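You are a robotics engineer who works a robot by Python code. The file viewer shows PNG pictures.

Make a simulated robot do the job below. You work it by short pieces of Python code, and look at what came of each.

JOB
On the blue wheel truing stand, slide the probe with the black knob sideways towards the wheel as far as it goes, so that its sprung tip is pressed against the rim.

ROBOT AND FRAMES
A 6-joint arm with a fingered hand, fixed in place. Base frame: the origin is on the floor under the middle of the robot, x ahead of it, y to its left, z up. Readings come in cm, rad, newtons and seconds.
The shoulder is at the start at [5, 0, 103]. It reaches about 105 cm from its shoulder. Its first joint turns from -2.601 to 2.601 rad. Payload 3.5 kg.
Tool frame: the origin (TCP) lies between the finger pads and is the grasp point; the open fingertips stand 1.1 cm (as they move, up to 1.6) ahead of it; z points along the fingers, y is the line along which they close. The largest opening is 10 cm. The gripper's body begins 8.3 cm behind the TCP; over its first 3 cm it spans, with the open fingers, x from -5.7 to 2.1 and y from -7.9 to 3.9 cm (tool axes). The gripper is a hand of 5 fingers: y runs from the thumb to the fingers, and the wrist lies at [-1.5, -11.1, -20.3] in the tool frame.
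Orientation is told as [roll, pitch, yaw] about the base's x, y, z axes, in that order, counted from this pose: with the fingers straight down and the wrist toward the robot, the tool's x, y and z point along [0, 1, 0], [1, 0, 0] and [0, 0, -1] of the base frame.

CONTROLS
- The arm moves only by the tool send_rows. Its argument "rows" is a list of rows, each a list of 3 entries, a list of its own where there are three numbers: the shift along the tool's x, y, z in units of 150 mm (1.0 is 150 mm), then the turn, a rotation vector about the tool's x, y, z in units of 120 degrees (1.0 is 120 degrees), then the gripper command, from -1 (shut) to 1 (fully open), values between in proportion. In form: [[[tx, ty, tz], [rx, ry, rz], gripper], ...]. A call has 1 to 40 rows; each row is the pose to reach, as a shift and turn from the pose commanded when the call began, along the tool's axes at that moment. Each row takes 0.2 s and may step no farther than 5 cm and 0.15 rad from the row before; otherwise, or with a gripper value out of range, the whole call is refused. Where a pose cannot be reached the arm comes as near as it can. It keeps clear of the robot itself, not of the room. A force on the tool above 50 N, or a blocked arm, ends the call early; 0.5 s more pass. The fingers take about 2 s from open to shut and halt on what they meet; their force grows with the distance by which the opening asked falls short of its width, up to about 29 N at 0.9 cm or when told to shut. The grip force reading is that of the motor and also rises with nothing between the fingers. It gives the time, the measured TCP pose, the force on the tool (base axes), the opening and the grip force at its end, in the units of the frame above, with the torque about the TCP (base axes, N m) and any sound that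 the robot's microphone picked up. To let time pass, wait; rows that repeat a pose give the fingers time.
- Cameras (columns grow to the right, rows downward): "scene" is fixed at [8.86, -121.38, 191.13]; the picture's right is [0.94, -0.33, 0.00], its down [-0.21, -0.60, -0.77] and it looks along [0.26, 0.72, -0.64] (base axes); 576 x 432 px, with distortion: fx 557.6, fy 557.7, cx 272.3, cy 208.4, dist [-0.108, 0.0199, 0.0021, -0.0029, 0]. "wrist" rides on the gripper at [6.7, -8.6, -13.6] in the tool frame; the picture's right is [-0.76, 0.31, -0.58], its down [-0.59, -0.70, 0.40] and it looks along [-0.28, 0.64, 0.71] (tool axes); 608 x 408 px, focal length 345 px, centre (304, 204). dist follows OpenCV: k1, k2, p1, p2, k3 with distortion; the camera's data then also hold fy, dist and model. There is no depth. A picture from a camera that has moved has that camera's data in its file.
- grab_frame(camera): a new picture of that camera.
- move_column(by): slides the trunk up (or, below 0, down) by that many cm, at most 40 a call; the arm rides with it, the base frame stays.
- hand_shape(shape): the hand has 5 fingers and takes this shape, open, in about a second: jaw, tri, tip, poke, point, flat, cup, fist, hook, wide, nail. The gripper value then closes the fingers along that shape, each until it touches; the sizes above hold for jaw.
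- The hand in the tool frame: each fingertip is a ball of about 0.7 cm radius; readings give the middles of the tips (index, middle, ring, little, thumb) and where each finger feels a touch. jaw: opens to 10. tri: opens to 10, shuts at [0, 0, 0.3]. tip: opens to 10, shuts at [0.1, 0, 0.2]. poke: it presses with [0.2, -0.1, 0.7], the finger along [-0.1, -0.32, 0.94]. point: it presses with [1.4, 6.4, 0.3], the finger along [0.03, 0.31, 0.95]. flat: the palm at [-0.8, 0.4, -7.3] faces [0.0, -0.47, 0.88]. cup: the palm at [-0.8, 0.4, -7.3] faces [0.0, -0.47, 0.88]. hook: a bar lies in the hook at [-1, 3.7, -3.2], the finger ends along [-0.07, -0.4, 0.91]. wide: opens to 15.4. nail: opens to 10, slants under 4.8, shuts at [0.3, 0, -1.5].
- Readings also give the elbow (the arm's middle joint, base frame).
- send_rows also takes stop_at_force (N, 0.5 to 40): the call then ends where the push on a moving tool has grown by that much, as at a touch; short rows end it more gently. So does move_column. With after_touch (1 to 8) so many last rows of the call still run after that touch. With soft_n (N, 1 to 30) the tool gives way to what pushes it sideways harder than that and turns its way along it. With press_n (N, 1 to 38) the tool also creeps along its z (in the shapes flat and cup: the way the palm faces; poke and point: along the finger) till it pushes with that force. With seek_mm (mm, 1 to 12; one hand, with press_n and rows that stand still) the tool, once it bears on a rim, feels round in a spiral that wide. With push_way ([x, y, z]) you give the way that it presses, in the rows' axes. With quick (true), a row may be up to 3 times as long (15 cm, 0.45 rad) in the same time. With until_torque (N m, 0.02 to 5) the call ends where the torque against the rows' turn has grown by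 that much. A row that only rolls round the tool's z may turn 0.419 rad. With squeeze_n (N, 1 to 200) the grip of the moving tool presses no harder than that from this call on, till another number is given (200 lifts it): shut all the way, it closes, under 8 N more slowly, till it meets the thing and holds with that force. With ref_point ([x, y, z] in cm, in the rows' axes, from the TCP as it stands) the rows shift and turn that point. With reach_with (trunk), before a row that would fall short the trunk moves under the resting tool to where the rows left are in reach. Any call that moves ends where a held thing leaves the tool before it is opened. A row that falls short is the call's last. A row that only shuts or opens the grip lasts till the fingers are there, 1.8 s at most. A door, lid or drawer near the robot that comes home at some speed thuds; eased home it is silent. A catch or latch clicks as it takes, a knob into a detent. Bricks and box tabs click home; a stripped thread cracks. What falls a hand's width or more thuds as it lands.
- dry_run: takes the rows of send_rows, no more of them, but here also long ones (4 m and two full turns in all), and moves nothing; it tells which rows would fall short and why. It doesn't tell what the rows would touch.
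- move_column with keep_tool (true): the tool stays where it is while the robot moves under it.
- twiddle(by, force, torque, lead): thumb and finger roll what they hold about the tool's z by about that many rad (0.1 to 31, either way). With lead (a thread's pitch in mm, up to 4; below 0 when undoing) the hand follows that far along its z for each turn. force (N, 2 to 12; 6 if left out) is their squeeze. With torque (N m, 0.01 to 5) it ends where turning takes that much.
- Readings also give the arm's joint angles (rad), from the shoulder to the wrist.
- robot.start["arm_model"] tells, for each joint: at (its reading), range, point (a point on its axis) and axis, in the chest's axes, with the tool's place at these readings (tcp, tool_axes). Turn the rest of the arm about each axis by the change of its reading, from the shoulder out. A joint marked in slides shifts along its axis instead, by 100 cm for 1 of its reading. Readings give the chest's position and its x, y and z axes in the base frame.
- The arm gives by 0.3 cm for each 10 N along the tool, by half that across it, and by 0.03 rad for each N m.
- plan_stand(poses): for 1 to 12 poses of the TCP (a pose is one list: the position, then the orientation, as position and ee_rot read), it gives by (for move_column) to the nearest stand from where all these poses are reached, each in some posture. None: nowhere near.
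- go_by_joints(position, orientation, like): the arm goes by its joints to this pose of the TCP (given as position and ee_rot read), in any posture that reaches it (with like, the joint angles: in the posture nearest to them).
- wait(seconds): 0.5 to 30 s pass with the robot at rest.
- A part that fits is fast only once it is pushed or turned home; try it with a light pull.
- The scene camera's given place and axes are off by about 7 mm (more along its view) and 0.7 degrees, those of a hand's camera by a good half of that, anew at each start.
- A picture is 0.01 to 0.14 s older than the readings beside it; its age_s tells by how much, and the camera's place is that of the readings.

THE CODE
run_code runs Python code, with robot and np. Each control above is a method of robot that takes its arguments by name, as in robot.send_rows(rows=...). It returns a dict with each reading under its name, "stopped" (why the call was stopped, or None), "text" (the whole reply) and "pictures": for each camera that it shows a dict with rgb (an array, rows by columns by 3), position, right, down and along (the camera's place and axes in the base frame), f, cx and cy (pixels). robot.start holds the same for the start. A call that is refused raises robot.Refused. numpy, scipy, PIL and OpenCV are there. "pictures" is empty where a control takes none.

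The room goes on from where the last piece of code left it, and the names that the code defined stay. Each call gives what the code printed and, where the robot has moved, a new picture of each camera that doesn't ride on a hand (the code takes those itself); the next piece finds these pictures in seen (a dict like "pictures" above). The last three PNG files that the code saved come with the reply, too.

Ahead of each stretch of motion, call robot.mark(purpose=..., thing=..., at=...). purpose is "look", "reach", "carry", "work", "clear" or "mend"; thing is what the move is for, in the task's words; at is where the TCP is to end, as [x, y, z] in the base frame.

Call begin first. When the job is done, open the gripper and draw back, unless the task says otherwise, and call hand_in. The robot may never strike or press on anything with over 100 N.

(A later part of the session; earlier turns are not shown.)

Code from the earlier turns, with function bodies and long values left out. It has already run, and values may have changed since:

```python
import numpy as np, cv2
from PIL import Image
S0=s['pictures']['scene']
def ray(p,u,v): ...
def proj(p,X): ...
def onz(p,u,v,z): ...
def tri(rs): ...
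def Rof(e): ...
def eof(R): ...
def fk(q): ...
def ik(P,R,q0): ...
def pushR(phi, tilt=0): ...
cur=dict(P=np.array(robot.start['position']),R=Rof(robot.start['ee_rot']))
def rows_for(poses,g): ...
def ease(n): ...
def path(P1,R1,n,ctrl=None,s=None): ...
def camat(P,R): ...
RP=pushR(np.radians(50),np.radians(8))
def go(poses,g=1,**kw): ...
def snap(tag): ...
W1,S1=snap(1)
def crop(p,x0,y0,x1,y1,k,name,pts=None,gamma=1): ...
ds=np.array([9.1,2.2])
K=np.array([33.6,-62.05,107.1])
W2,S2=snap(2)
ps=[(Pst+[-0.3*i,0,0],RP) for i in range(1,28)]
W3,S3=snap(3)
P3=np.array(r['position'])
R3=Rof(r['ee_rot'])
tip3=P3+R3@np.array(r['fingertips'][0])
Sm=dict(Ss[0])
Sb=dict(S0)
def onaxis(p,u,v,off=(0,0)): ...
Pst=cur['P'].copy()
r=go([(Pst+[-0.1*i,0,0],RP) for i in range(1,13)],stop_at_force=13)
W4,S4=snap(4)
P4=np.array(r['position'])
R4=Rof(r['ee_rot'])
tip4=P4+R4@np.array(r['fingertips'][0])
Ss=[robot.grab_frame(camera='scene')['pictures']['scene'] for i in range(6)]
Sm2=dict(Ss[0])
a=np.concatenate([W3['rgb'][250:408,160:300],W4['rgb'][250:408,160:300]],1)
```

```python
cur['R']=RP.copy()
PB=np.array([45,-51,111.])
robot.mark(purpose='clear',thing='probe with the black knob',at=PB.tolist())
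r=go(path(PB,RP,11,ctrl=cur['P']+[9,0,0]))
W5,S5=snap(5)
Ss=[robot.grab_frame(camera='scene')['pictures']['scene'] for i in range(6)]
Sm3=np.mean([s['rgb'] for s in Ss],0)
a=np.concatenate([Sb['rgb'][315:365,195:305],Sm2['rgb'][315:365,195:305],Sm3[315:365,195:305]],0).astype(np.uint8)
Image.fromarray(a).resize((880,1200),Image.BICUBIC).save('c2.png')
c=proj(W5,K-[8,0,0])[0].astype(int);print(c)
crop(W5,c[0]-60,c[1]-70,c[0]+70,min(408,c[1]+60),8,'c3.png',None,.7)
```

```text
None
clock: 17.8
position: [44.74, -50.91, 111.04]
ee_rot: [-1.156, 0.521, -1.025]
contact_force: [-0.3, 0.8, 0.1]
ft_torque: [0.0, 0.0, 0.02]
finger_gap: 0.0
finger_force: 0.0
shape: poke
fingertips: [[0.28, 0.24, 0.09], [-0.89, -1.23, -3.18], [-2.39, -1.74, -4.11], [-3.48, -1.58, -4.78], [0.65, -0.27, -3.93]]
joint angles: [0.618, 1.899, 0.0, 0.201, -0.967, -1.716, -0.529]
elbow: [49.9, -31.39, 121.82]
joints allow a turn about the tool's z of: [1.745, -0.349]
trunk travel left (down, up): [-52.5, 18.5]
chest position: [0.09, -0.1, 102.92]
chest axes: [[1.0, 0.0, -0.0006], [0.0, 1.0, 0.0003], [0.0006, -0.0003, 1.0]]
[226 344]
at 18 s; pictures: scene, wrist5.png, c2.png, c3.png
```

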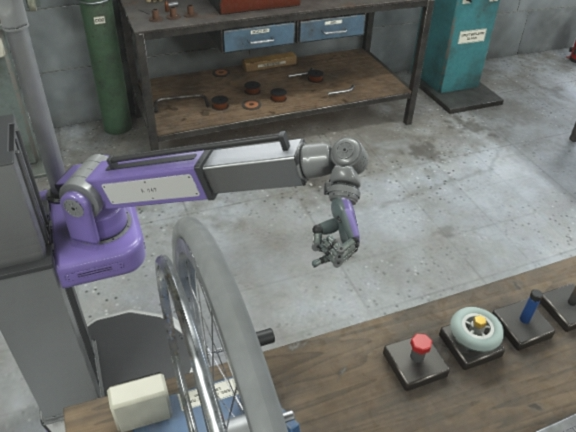

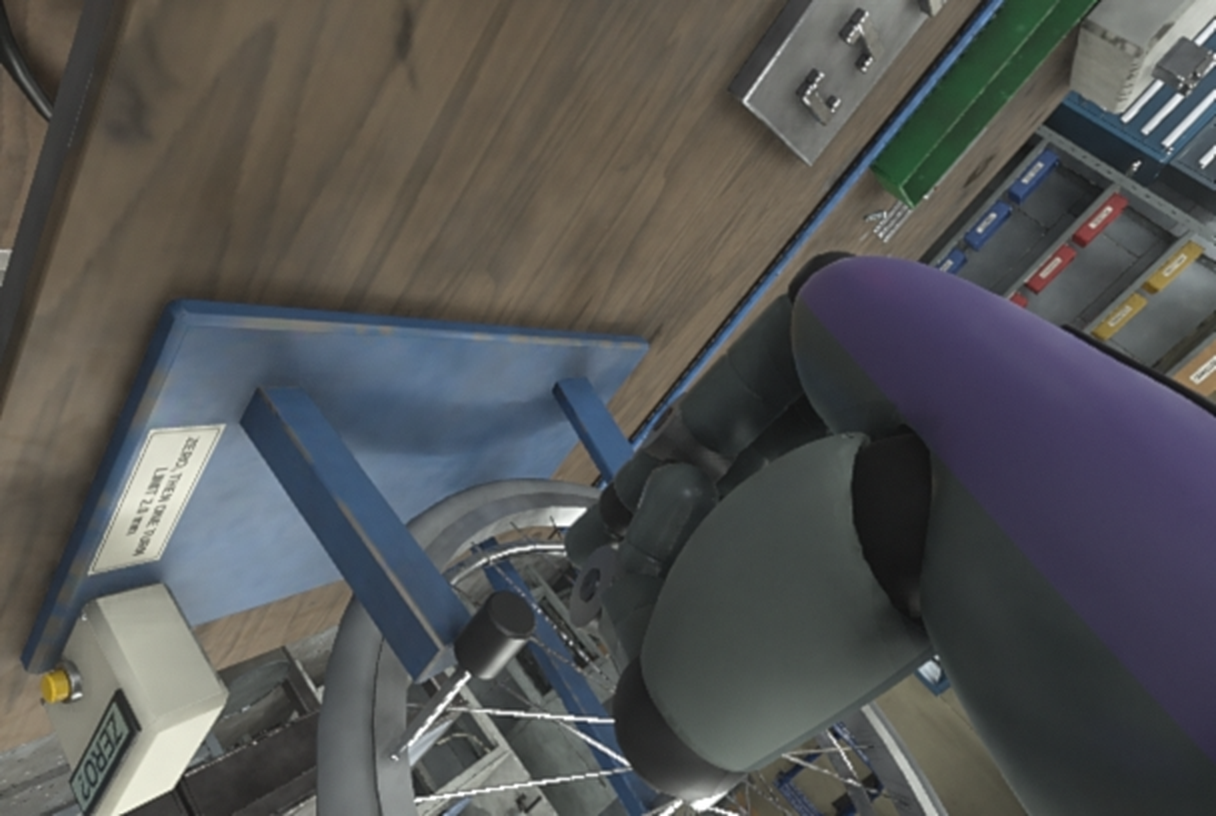

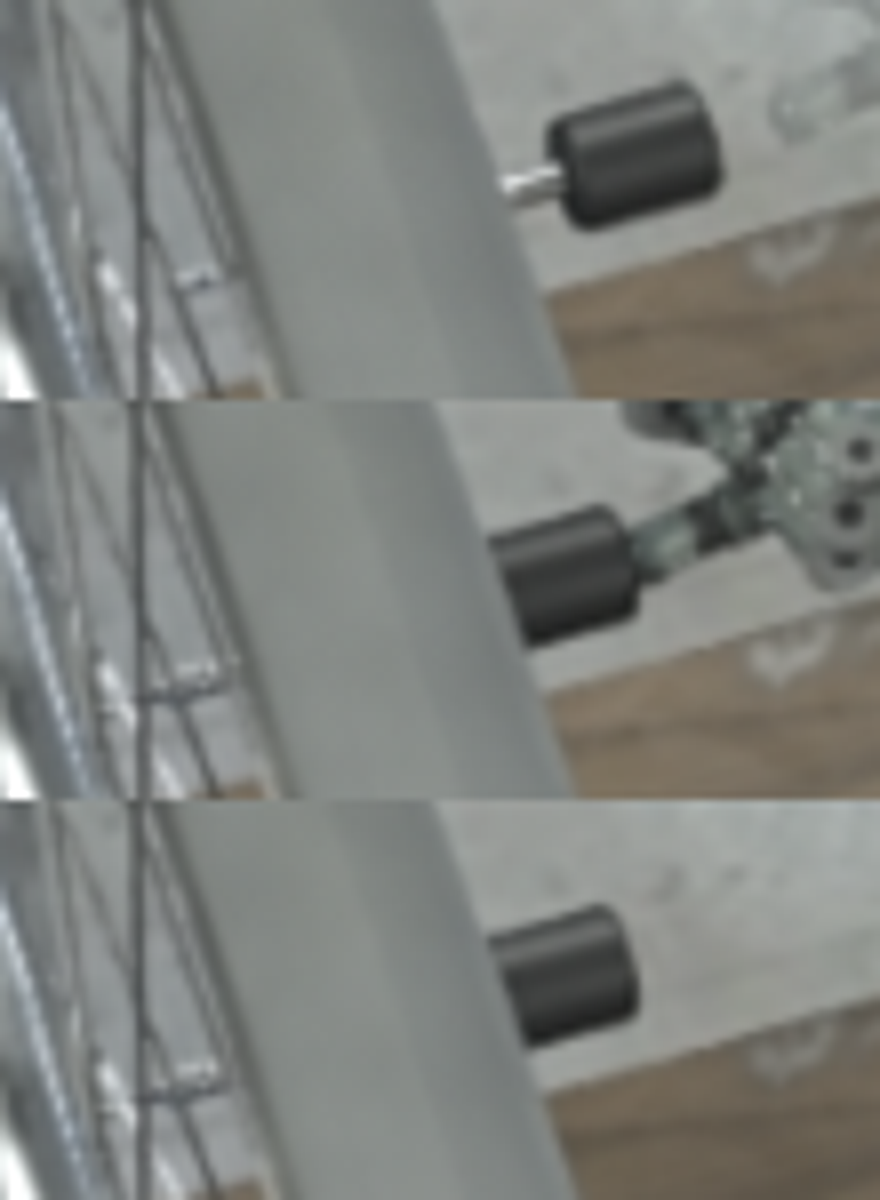

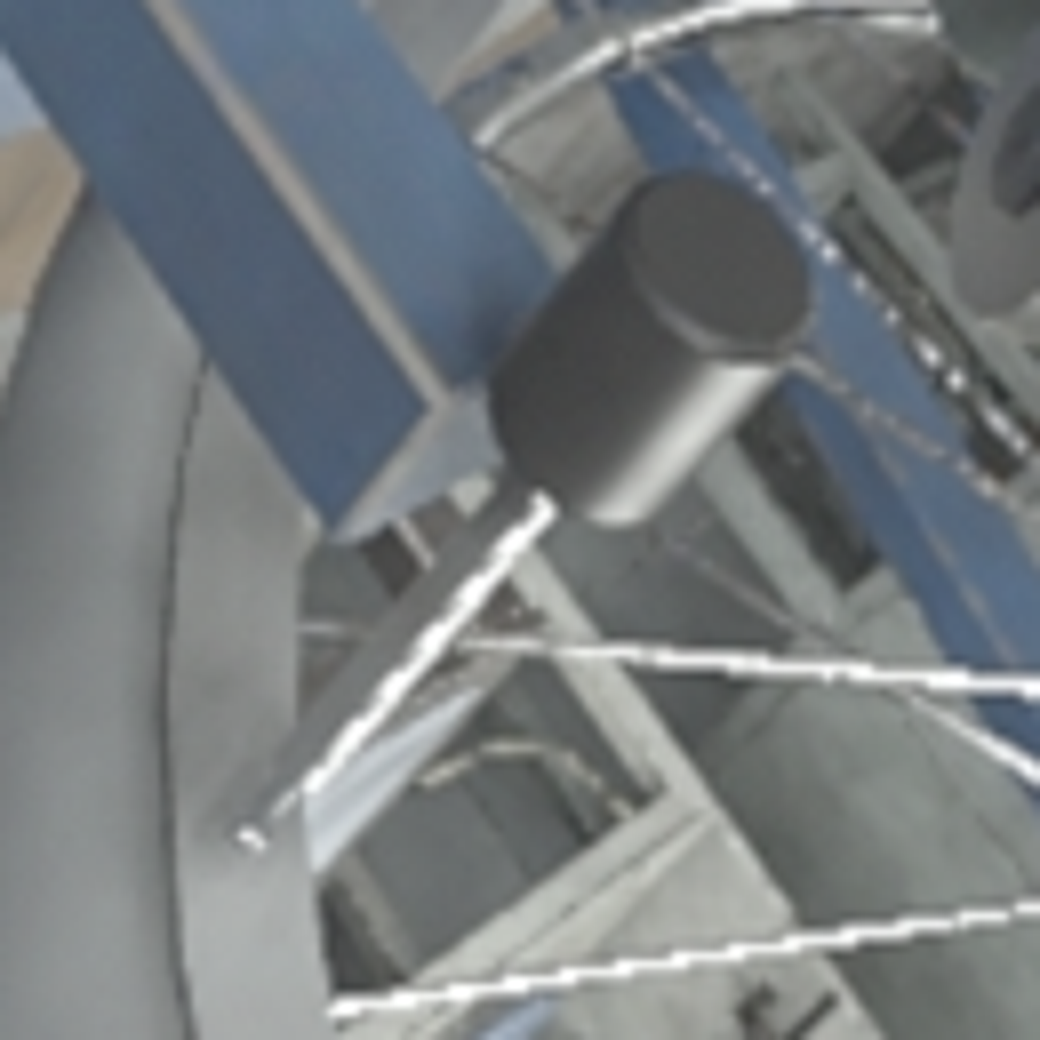

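```python
robot.mark(purpose='clear',thing='probe with the black knob',at=PB.tolist())
r=robot.hand_shape(shape='jaw');print(r['text'])
W6,S6=snap(6)
Sm4=np.mean([robot.grab_frame(camera='scene')['pictures']['scene']['rgb'] for i in range(4)],0)
a=np.concatenate([Sm2['rgb'][315:365,195:305],Sm4[315:365,195:305]],0).astype(np.uint8)
Image.fromarray(a).resize((880,800),Image.BICUBIC).save('c2.png')
```

```text
clock: 18.7
position: [44.73, -50.92, 111.04]
ee_rot: [-1.156, 0.521, -1.025]
contact_force: [0.1, 0.1, -0.6]
ft_torque: [-0.03, 0.02, -0.01]
finger_gap: 9.57
finger_force: 0.0
shape: jaw
fingertips: [[0.53, 5.45, -0.06], [-1.11, 4.86, 0.46], [-2.8, 4.76, 0.26], [-4.36, 4.45, -1.73], [0.02, -5.47, 0.43]]
joint angles: [0.618, 1.899, 0.0, 0.201, -0.967, -1.717, -0.529]
elbow: [49.94, -31.96, 121.65]
trunk travel left (down, up): [-52.5, 18.5]
chest position: [0.09, -0.1, 102.92]
chest axes: [[1.0, 0.0, -0.0006], [0.0, 1.0, 0.0003], [0.0006, -0.0003, 1.0]]
at 19 s; pictures: scene, wrist6.png, c2.png
```

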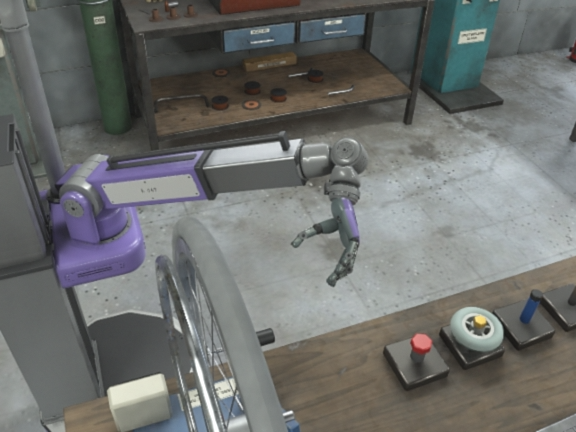

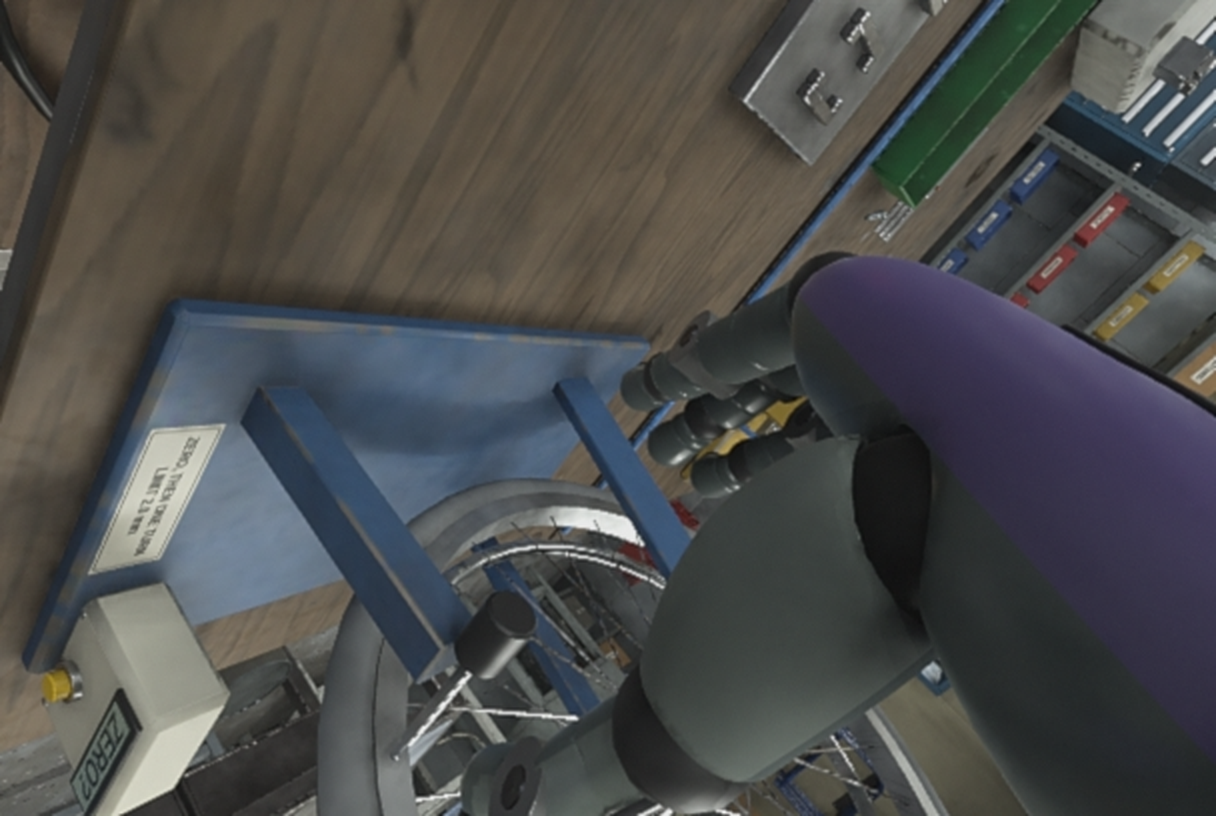

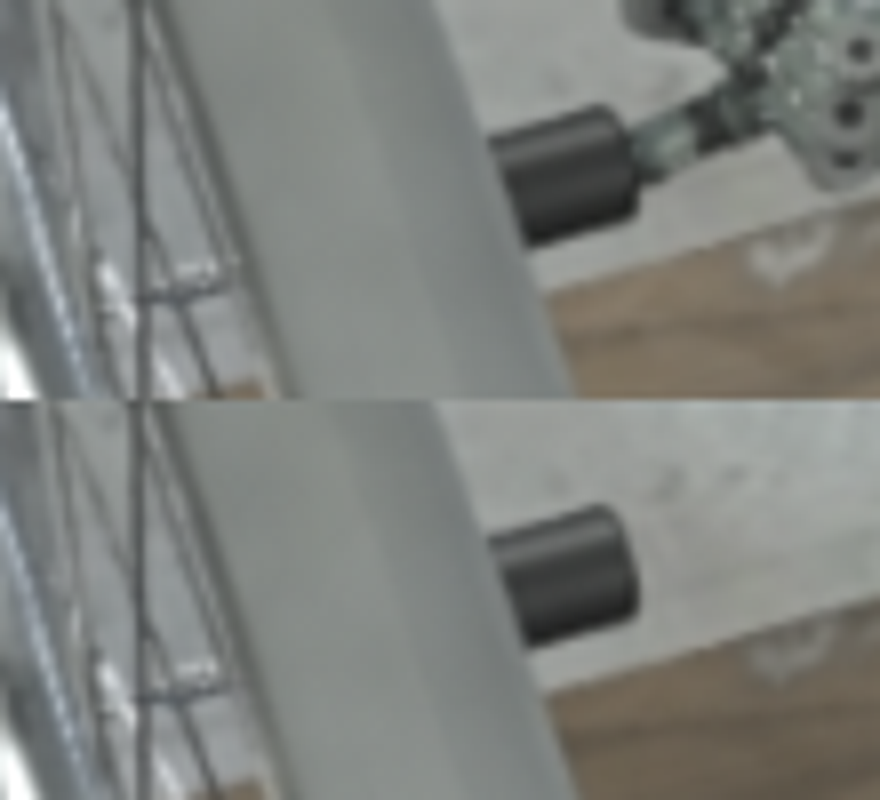

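Request:
hand_in()

```text
Handed in.
```

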